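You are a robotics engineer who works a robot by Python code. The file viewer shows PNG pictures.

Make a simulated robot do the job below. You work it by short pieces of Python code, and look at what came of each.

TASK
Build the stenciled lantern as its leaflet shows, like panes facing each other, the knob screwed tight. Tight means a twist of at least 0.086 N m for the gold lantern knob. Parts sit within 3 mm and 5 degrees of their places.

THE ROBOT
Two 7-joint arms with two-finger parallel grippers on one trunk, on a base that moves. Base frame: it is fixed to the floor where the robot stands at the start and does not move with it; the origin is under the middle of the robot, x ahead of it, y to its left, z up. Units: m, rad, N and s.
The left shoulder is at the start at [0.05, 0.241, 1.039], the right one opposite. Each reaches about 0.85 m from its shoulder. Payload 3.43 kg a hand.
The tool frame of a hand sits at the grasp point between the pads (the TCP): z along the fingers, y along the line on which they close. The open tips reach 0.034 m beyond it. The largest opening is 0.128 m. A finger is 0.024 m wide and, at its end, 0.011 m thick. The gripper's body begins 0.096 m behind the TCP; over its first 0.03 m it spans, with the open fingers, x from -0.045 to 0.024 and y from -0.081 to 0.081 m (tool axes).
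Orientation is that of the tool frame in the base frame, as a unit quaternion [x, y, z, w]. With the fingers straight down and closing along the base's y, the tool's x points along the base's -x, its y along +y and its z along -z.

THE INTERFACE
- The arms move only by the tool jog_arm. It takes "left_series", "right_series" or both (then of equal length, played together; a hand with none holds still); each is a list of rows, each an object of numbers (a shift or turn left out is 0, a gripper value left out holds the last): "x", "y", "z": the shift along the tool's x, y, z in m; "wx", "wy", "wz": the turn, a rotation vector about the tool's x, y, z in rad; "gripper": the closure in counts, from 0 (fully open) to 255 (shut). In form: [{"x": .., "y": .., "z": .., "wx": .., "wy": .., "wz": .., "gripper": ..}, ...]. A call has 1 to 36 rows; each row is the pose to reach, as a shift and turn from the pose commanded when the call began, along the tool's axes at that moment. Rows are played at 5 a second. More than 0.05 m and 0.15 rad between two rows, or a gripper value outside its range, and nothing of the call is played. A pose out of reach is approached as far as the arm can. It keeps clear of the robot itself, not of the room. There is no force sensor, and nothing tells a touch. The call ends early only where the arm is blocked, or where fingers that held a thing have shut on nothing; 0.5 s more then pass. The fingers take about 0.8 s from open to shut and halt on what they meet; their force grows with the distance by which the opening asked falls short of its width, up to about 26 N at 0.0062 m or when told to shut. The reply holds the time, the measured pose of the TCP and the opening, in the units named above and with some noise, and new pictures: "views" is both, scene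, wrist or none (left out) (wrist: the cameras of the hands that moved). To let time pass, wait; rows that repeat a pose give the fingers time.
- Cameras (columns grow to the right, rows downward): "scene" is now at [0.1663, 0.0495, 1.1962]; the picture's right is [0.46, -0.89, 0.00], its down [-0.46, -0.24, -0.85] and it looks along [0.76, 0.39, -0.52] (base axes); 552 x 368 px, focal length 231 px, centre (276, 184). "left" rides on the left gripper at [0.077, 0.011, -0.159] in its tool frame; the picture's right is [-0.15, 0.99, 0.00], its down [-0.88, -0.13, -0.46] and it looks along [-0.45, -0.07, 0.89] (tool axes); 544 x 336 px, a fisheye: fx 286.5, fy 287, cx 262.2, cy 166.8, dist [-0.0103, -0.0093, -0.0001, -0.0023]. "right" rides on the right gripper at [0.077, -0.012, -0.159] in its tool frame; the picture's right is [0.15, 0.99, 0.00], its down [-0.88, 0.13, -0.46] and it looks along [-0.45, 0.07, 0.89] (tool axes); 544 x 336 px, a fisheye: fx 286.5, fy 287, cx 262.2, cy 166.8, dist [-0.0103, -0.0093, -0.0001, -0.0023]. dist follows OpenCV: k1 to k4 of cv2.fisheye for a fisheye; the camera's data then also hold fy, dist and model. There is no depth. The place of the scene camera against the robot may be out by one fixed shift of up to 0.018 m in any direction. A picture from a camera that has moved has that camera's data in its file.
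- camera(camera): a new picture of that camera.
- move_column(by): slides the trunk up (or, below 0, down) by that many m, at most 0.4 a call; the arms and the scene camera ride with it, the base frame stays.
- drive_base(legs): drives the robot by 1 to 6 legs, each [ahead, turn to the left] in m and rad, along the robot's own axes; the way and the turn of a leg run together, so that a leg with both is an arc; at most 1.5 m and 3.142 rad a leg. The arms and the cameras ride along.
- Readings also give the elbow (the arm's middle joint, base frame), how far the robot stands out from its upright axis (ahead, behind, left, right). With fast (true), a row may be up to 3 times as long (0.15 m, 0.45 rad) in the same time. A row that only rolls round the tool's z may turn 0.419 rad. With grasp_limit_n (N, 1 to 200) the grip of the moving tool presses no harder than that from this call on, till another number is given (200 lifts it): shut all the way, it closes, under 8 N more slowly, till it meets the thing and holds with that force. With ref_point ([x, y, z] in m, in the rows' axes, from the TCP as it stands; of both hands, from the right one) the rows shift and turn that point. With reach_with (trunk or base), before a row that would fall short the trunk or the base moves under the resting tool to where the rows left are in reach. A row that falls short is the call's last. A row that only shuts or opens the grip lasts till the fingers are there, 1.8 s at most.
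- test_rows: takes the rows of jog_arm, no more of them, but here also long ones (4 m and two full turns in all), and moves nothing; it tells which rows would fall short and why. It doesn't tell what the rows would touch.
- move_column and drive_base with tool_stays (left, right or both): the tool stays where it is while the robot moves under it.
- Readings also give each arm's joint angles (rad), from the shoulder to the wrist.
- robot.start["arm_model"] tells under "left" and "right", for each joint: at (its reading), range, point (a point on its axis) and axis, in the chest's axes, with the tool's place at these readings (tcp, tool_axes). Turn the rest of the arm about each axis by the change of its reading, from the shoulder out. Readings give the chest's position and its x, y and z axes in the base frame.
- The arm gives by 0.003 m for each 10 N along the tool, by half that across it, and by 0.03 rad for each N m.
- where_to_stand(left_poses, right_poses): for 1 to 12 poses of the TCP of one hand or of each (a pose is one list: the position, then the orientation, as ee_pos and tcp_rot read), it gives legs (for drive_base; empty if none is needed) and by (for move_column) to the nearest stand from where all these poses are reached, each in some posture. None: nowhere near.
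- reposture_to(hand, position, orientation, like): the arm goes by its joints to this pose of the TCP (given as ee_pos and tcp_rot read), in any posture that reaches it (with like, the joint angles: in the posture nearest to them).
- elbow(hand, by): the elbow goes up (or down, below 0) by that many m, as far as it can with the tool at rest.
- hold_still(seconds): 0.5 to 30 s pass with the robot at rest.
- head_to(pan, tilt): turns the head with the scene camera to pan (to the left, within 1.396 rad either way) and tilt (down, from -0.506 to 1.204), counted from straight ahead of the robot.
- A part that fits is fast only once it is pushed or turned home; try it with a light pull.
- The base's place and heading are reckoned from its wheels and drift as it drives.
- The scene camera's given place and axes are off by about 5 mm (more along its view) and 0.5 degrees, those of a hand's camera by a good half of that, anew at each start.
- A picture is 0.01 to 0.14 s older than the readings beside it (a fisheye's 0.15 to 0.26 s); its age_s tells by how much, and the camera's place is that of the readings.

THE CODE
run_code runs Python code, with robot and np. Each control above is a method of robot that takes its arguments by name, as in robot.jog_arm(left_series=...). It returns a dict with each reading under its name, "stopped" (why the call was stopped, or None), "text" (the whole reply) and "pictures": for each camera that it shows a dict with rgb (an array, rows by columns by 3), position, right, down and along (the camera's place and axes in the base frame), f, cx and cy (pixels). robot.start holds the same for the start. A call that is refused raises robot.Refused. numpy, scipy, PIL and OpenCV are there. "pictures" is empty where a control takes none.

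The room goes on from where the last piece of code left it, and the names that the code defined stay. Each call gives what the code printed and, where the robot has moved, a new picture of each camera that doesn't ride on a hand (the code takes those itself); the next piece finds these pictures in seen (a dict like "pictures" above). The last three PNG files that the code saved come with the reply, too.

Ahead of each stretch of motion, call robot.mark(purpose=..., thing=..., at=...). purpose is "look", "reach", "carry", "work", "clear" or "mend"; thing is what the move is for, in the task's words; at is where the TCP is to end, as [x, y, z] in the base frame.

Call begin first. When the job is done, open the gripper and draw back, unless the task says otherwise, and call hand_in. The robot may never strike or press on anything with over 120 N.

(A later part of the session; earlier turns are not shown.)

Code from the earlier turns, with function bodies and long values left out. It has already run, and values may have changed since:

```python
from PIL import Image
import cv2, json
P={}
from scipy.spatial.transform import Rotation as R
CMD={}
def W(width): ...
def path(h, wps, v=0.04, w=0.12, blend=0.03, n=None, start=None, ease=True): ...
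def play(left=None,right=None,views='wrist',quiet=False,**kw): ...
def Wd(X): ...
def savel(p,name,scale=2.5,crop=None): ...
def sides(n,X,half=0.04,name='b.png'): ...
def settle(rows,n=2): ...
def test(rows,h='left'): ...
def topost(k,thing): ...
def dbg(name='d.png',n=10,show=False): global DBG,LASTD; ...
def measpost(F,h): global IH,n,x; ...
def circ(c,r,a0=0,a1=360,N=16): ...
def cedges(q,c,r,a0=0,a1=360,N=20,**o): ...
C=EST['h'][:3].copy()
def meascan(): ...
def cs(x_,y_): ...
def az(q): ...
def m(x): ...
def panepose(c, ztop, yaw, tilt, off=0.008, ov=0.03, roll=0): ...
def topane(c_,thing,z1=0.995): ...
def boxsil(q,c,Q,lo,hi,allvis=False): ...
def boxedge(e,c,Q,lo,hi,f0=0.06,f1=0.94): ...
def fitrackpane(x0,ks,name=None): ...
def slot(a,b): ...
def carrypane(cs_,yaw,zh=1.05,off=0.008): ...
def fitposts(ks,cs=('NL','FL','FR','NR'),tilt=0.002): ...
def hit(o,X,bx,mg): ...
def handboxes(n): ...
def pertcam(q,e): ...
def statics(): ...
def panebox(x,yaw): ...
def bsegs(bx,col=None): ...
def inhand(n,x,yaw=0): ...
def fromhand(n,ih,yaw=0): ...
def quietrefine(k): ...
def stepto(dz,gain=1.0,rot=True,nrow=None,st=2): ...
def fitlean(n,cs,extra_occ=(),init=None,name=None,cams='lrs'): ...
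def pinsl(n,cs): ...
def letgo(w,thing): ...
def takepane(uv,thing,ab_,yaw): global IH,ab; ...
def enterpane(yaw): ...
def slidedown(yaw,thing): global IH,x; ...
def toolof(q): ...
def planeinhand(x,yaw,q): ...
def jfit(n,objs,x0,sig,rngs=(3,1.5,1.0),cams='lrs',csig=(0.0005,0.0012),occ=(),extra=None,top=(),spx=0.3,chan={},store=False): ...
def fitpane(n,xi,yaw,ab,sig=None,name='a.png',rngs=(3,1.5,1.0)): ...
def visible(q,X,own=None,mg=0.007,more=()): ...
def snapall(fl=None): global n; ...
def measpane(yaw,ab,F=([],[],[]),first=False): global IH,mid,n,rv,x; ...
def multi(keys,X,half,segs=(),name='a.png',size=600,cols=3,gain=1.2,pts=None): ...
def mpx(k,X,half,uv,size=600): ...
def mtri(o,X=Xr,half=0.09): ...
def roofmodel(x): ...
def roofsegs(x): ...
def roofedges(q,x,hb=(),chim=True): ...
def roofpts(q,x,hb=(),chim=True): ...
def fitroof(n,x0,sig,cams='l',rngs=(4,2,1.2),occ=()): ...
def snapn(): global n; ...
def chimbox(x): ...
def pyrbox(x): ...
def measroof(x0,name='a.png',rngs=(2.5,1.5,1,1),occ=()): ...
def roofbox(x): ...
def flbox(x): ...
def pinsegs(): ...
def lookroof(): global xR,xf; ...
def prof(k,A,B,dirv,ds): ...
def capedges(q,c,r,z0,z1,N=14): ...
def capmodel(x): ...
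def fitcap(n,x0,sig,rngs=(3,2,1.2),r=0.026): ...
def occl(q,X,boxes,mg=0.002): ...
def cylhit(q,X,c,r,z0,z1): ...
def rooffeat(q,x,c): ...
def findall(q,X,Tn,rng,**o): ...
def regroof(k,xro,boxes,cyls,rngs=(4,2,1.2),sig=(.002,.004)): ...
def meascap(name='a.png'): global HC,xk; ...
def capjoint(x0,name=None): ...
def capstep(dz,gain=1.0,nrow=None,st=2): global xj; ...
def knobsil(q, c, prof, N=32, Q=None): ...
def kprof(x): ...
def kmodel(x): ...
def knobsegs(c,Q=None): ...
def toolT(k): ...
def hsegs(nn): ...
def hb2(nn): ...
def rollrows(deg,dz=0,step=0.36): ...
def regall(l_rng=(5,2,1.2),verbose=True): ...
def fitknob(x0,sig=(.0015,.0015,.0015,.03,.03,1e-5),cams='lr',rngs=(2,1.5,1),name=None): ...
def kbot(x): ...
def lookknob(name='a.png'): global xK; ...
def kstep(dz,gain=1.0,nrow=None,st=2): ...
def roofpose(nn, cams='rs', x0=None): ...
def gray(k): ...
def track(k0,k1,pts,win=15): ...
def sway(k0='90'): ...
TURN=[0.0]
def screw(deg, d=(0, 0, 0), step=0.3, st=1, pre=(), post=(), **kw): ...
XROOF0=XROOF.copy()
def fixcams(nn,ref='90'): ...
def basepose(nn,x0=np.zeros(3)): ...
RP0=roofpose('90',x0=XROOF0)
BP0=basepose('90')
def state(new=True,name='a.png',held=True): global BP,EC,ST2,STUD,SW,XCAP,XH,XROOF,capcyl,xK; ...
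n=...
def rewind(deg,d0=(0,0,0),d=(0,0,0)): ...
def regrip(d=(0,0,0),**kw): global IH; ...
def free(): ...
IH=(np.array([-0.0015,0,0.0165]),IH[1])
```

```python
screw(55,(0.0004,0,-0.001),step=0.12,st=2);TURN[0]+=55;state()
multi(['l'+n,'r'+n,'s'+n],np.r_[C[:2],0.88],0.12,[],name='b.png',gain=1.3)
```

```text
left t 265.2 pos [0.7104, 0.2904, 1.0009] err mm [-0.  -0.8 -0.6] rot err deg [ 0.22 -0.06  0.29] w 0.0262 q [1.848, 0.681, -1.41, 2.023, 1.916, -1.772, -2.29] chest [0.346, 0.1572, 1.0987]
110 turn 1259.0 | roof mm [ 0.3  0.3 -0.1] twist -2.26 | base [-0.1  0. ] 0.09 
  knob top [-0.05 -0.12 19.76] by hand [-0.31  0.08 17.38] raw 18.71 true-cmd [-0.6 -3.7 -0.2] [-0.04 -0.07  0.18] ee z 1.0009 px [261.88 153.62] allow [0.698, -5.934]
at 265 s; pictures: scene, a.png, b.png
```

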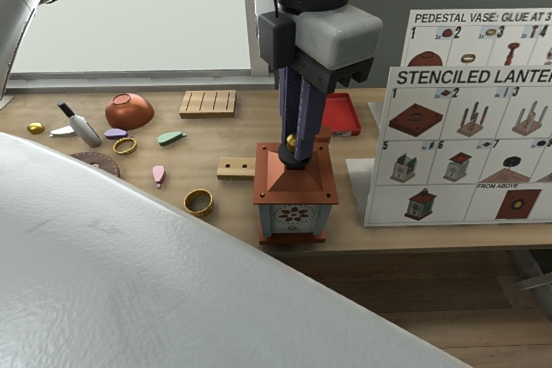

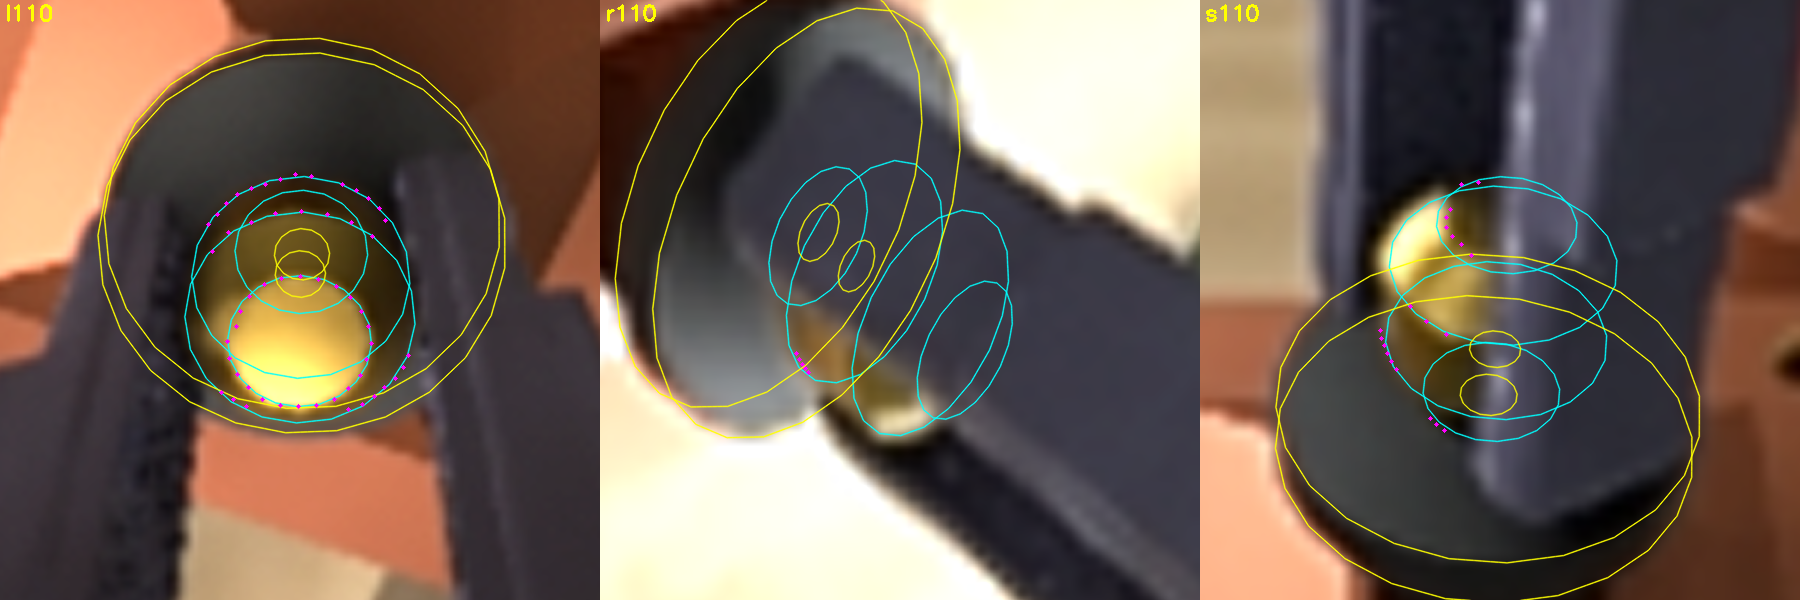

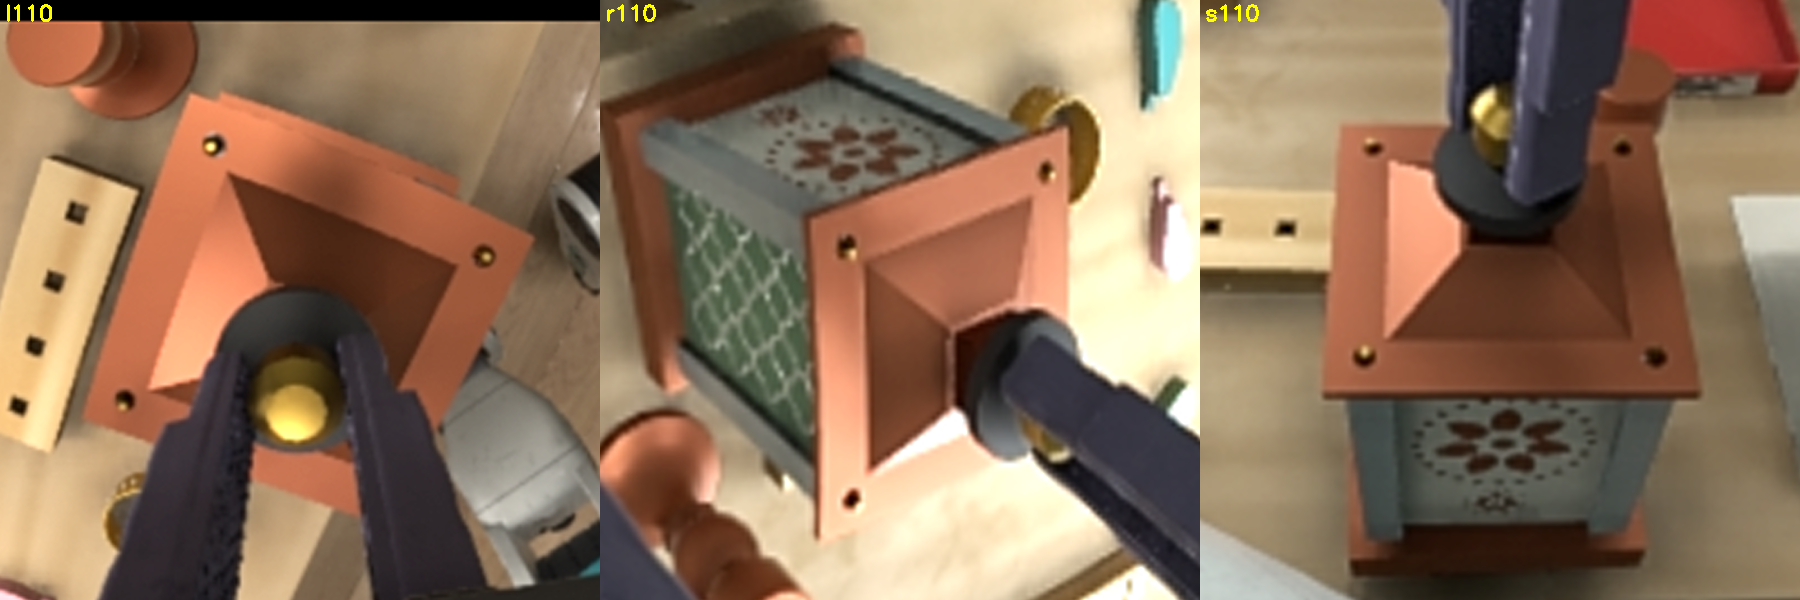

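```python
screw(-2.3,(-0.0003,-0.0003,0),step=0.1,st=1)
letgo(0.045,'gold lantern knob');state(held=False)
```

```text
left t 266.3 pos [0.7099, 0.2901, 1.0008] err mm [-0.4 -0.7 -0.7] rot err deg [ 0.08 -0.14  0.13] w 0.0262 q [1.852, 0.681, -1.412, 2.026, 1.916, -1.772, -2.25] chest [0.3461, 0.1572, 1.0986]
111 turn 1259.0 | roof mm [-0.2  0.1 -0. ] twist -0.18 | base [-0.1  0. ] 0.07 
  knob top [-0.14  0.1  19.86] by hand [-6.25  4.47  9.24] raw 16.88 true-cmd [-6.6  0.7 -8.2] [ 0.46 -0.11  2.52] ee z 1.0009 px [256.1  150.15] allow [0.698, -5.76]
at 267 s; pictures: scene, a.png
```

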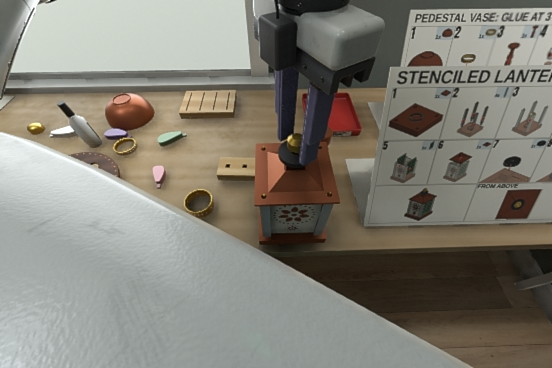

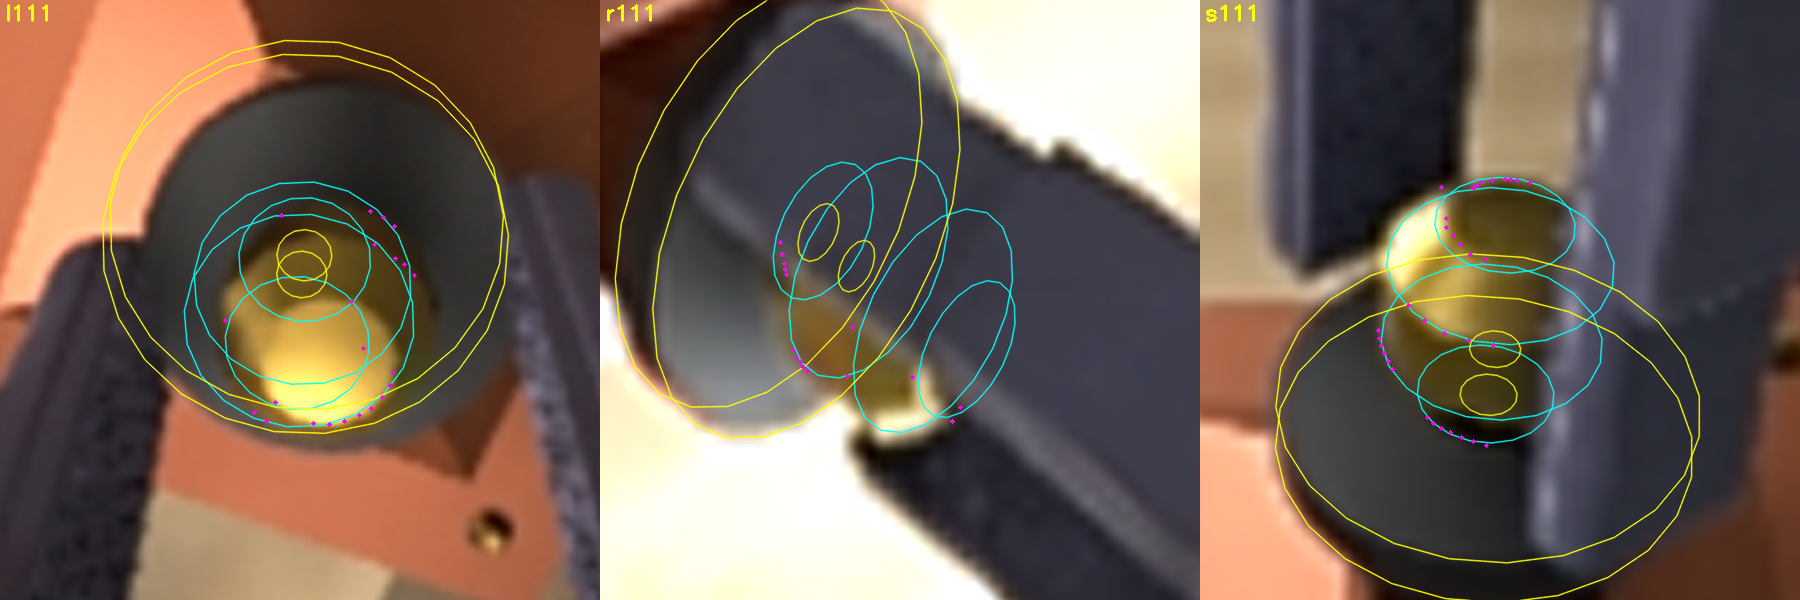

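```python
pc,Q=CMD['left'];pe=Wd([0.82,0.09,1.07]);Qe=Q*R.from_rotvec([0,0,-np.radians(55)])
rows=path('left',[(pc+[0,0,0.05],Q,W(0.06)),(pe,Qe,0)],v=0.028,w=0.13,blend=0.015)
r=test(rows)
if 'every row' in r['text']:
    robot.mark(purpose='clear',thing='gold lantern knob',at=pe.tolist());play(left=settle(rows,2));snapn();fixcams(n)
    xr_=roofpose(n,x0=XROOF0);print('roof',((xr_-RP0)[:3]*1e3).round(1),np.degrees((xr_-RP0)[3:]).round(2),'base',basepose(n)-BP0)
    XROOF=XROOF0+xr_-RP0;STUD=XROOF[:3]+[0,0,.053];ST2=STUD+[0,.0002,0]
    xK,sd=fitknob(np.r_[ST2+[0,0,.0198],0,0,0],sig=(.001,.001,.001,.003,.003,1e-5),cams='rs');print('knob',((xK[:3]-ST2)*1e3).round(2),np.degrees(xK[3:]).round(1))
    multi(['l'+n,'r'+n,'s'+n],np.r_[C[:2],0.88],0.13,[],name='a.png',gain=1.3,size=640)
    sides(n,STUD,0.05,'b.png');savel(P['l'+n],'c.png',2.5)
```

```text
TEST every row is in reach
left t 270.0 pos [0.6651, 0.4874, 1.07] err mm [ 0.2 -0.8  0. ] rot err deg [-0.08  0.34 -0.14] w 0.1263 q [2.272, 1.267, -1.616, 2.054, 2.084, -2.012, -1.789] chest [0.3461, 0.1572, 1.098]
roof [-0.2  0.   0.1] [-0.01 -0.02 -0.31] base [-0.0001 -0.      0.0008]
knob [-0.13 -0.47 19.76] [0.  0.1 0. ]
at 270 s; pictures: scene, a.png, b.png, c.png
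```

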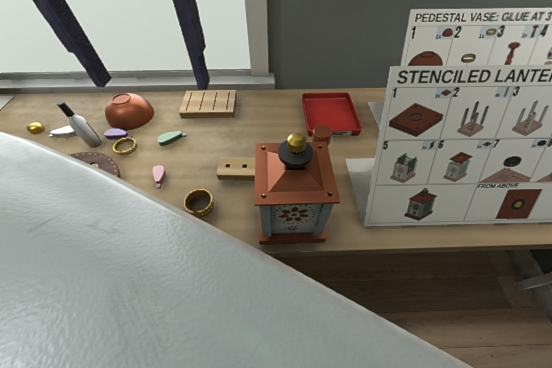

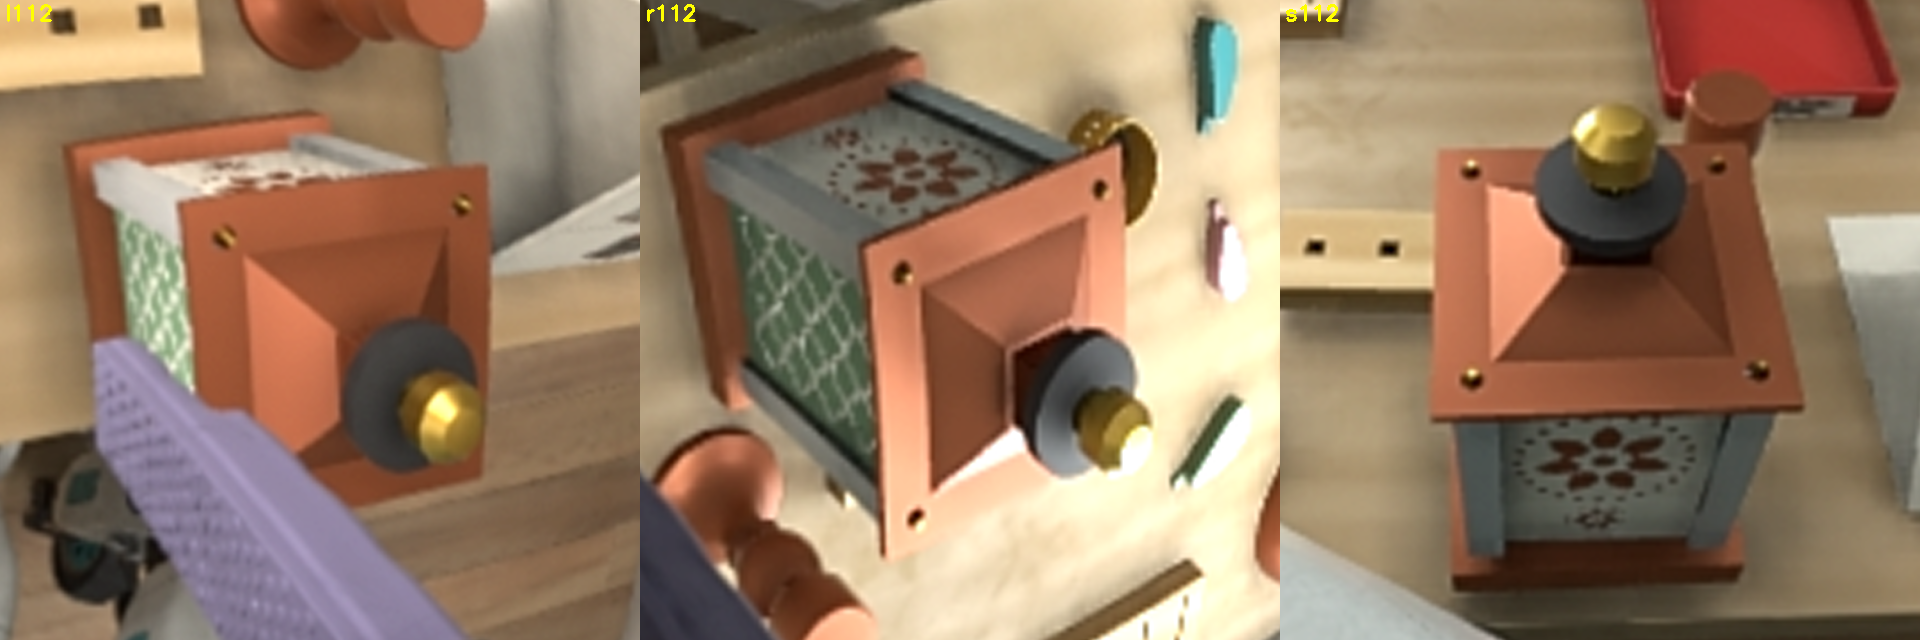

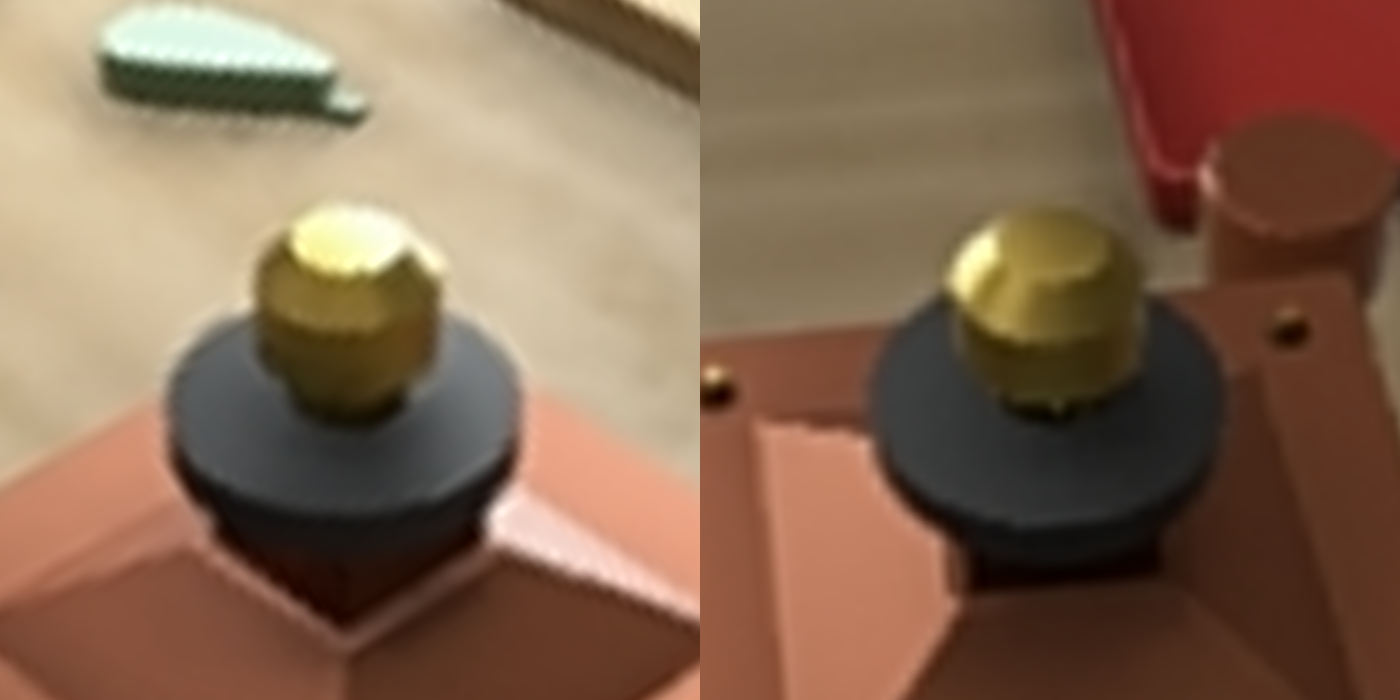

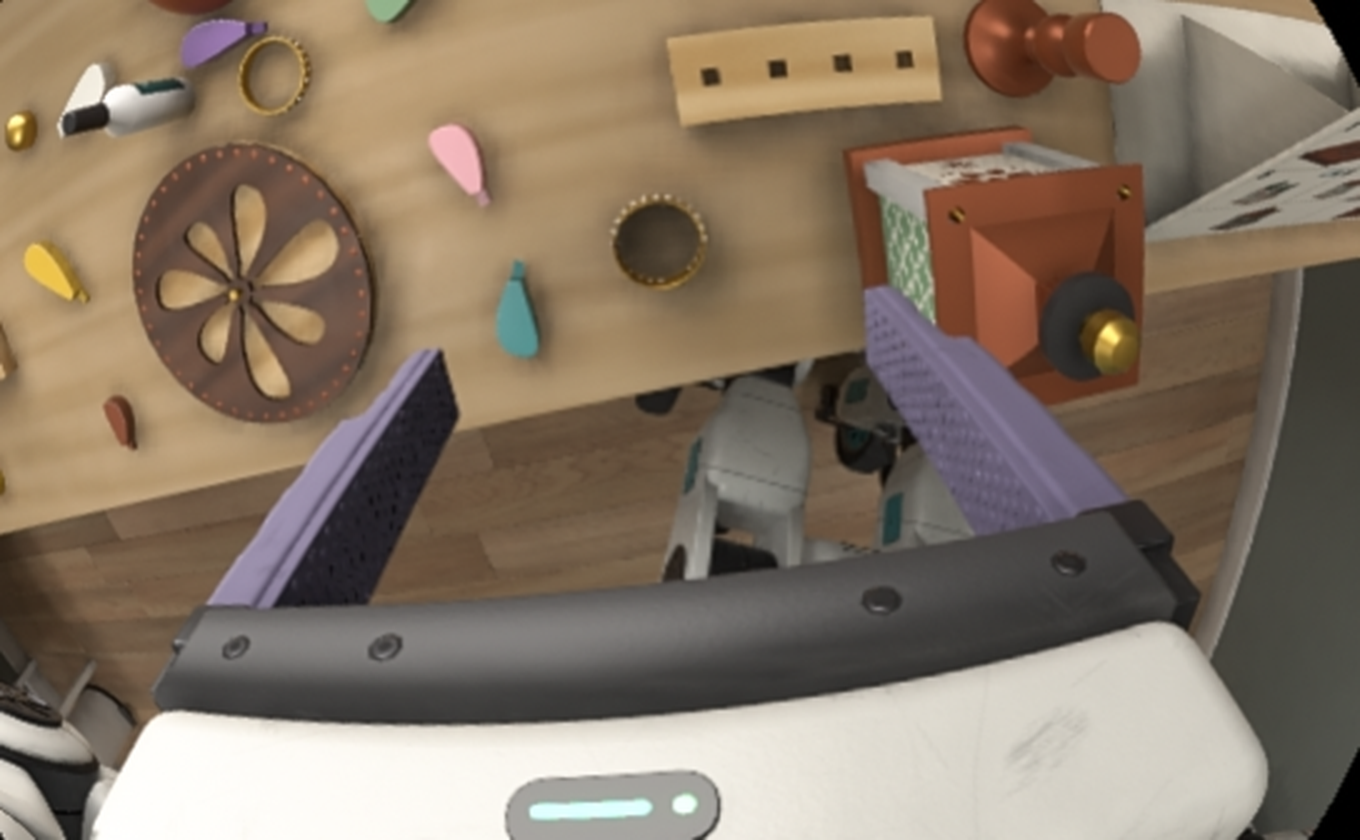

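```python
Image.fromarray(np.vstack([cv2.resize(P[k]['rgb'][:270],None,fx=2.6,fy=2.6,interpolation=cv2.INTER_CUBIC) for k in('s4','s'+n)])).save('a.png')
_=fitlean(n,('NL','NR','FR'),[flbox(XROOF),roofbox(XROOF)],cams='rs')
```

```text
NL foot [0.5 0. ] top [-0.2  0.1] deg [-0.  -0.3  0.4]
NR foot [-0.2  0.5] top [-0.7  0.1] deg [ 0.2 -0.2 -0. ]
FR foot [0.  0.5] top [-0.1  0.7] deg [-0.1 -0.1 -0.5]
at 270 s; pictures: a.png
```

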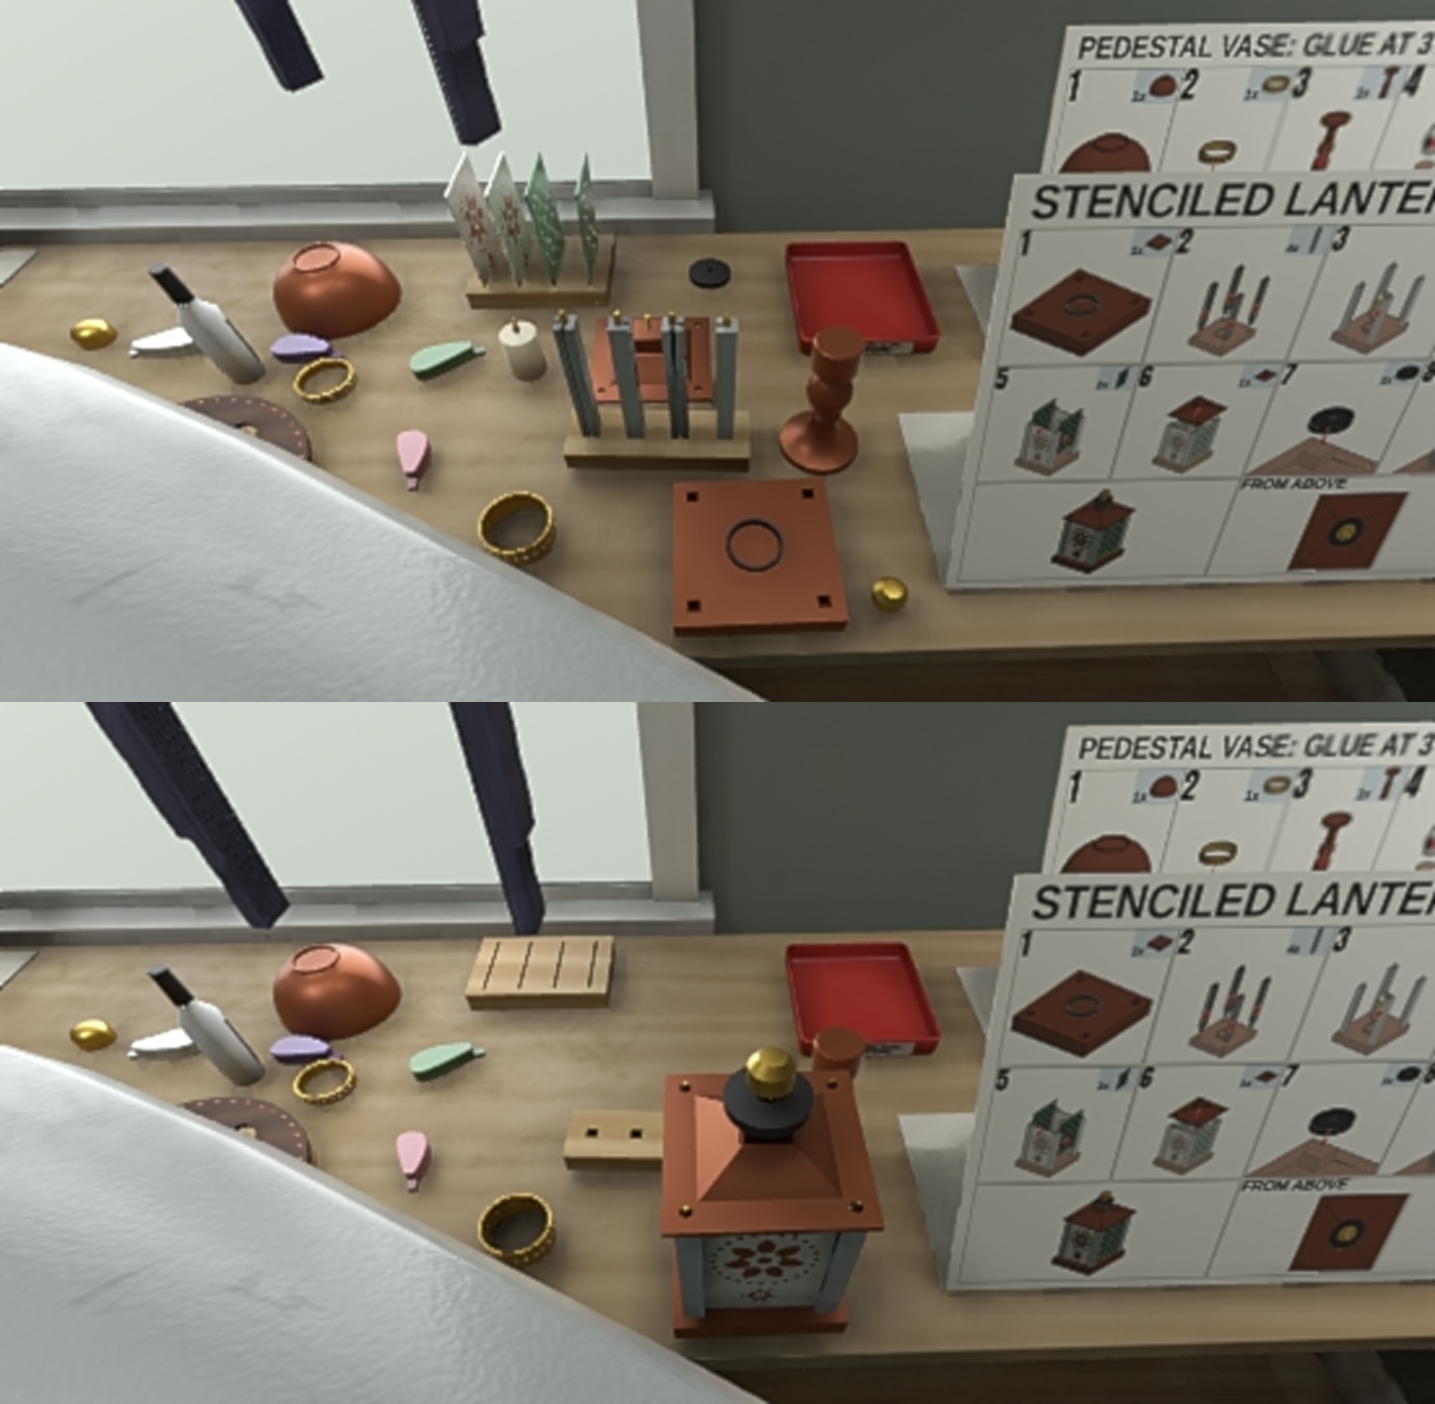

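Request:
hand_in()

```text
Handed in.
```

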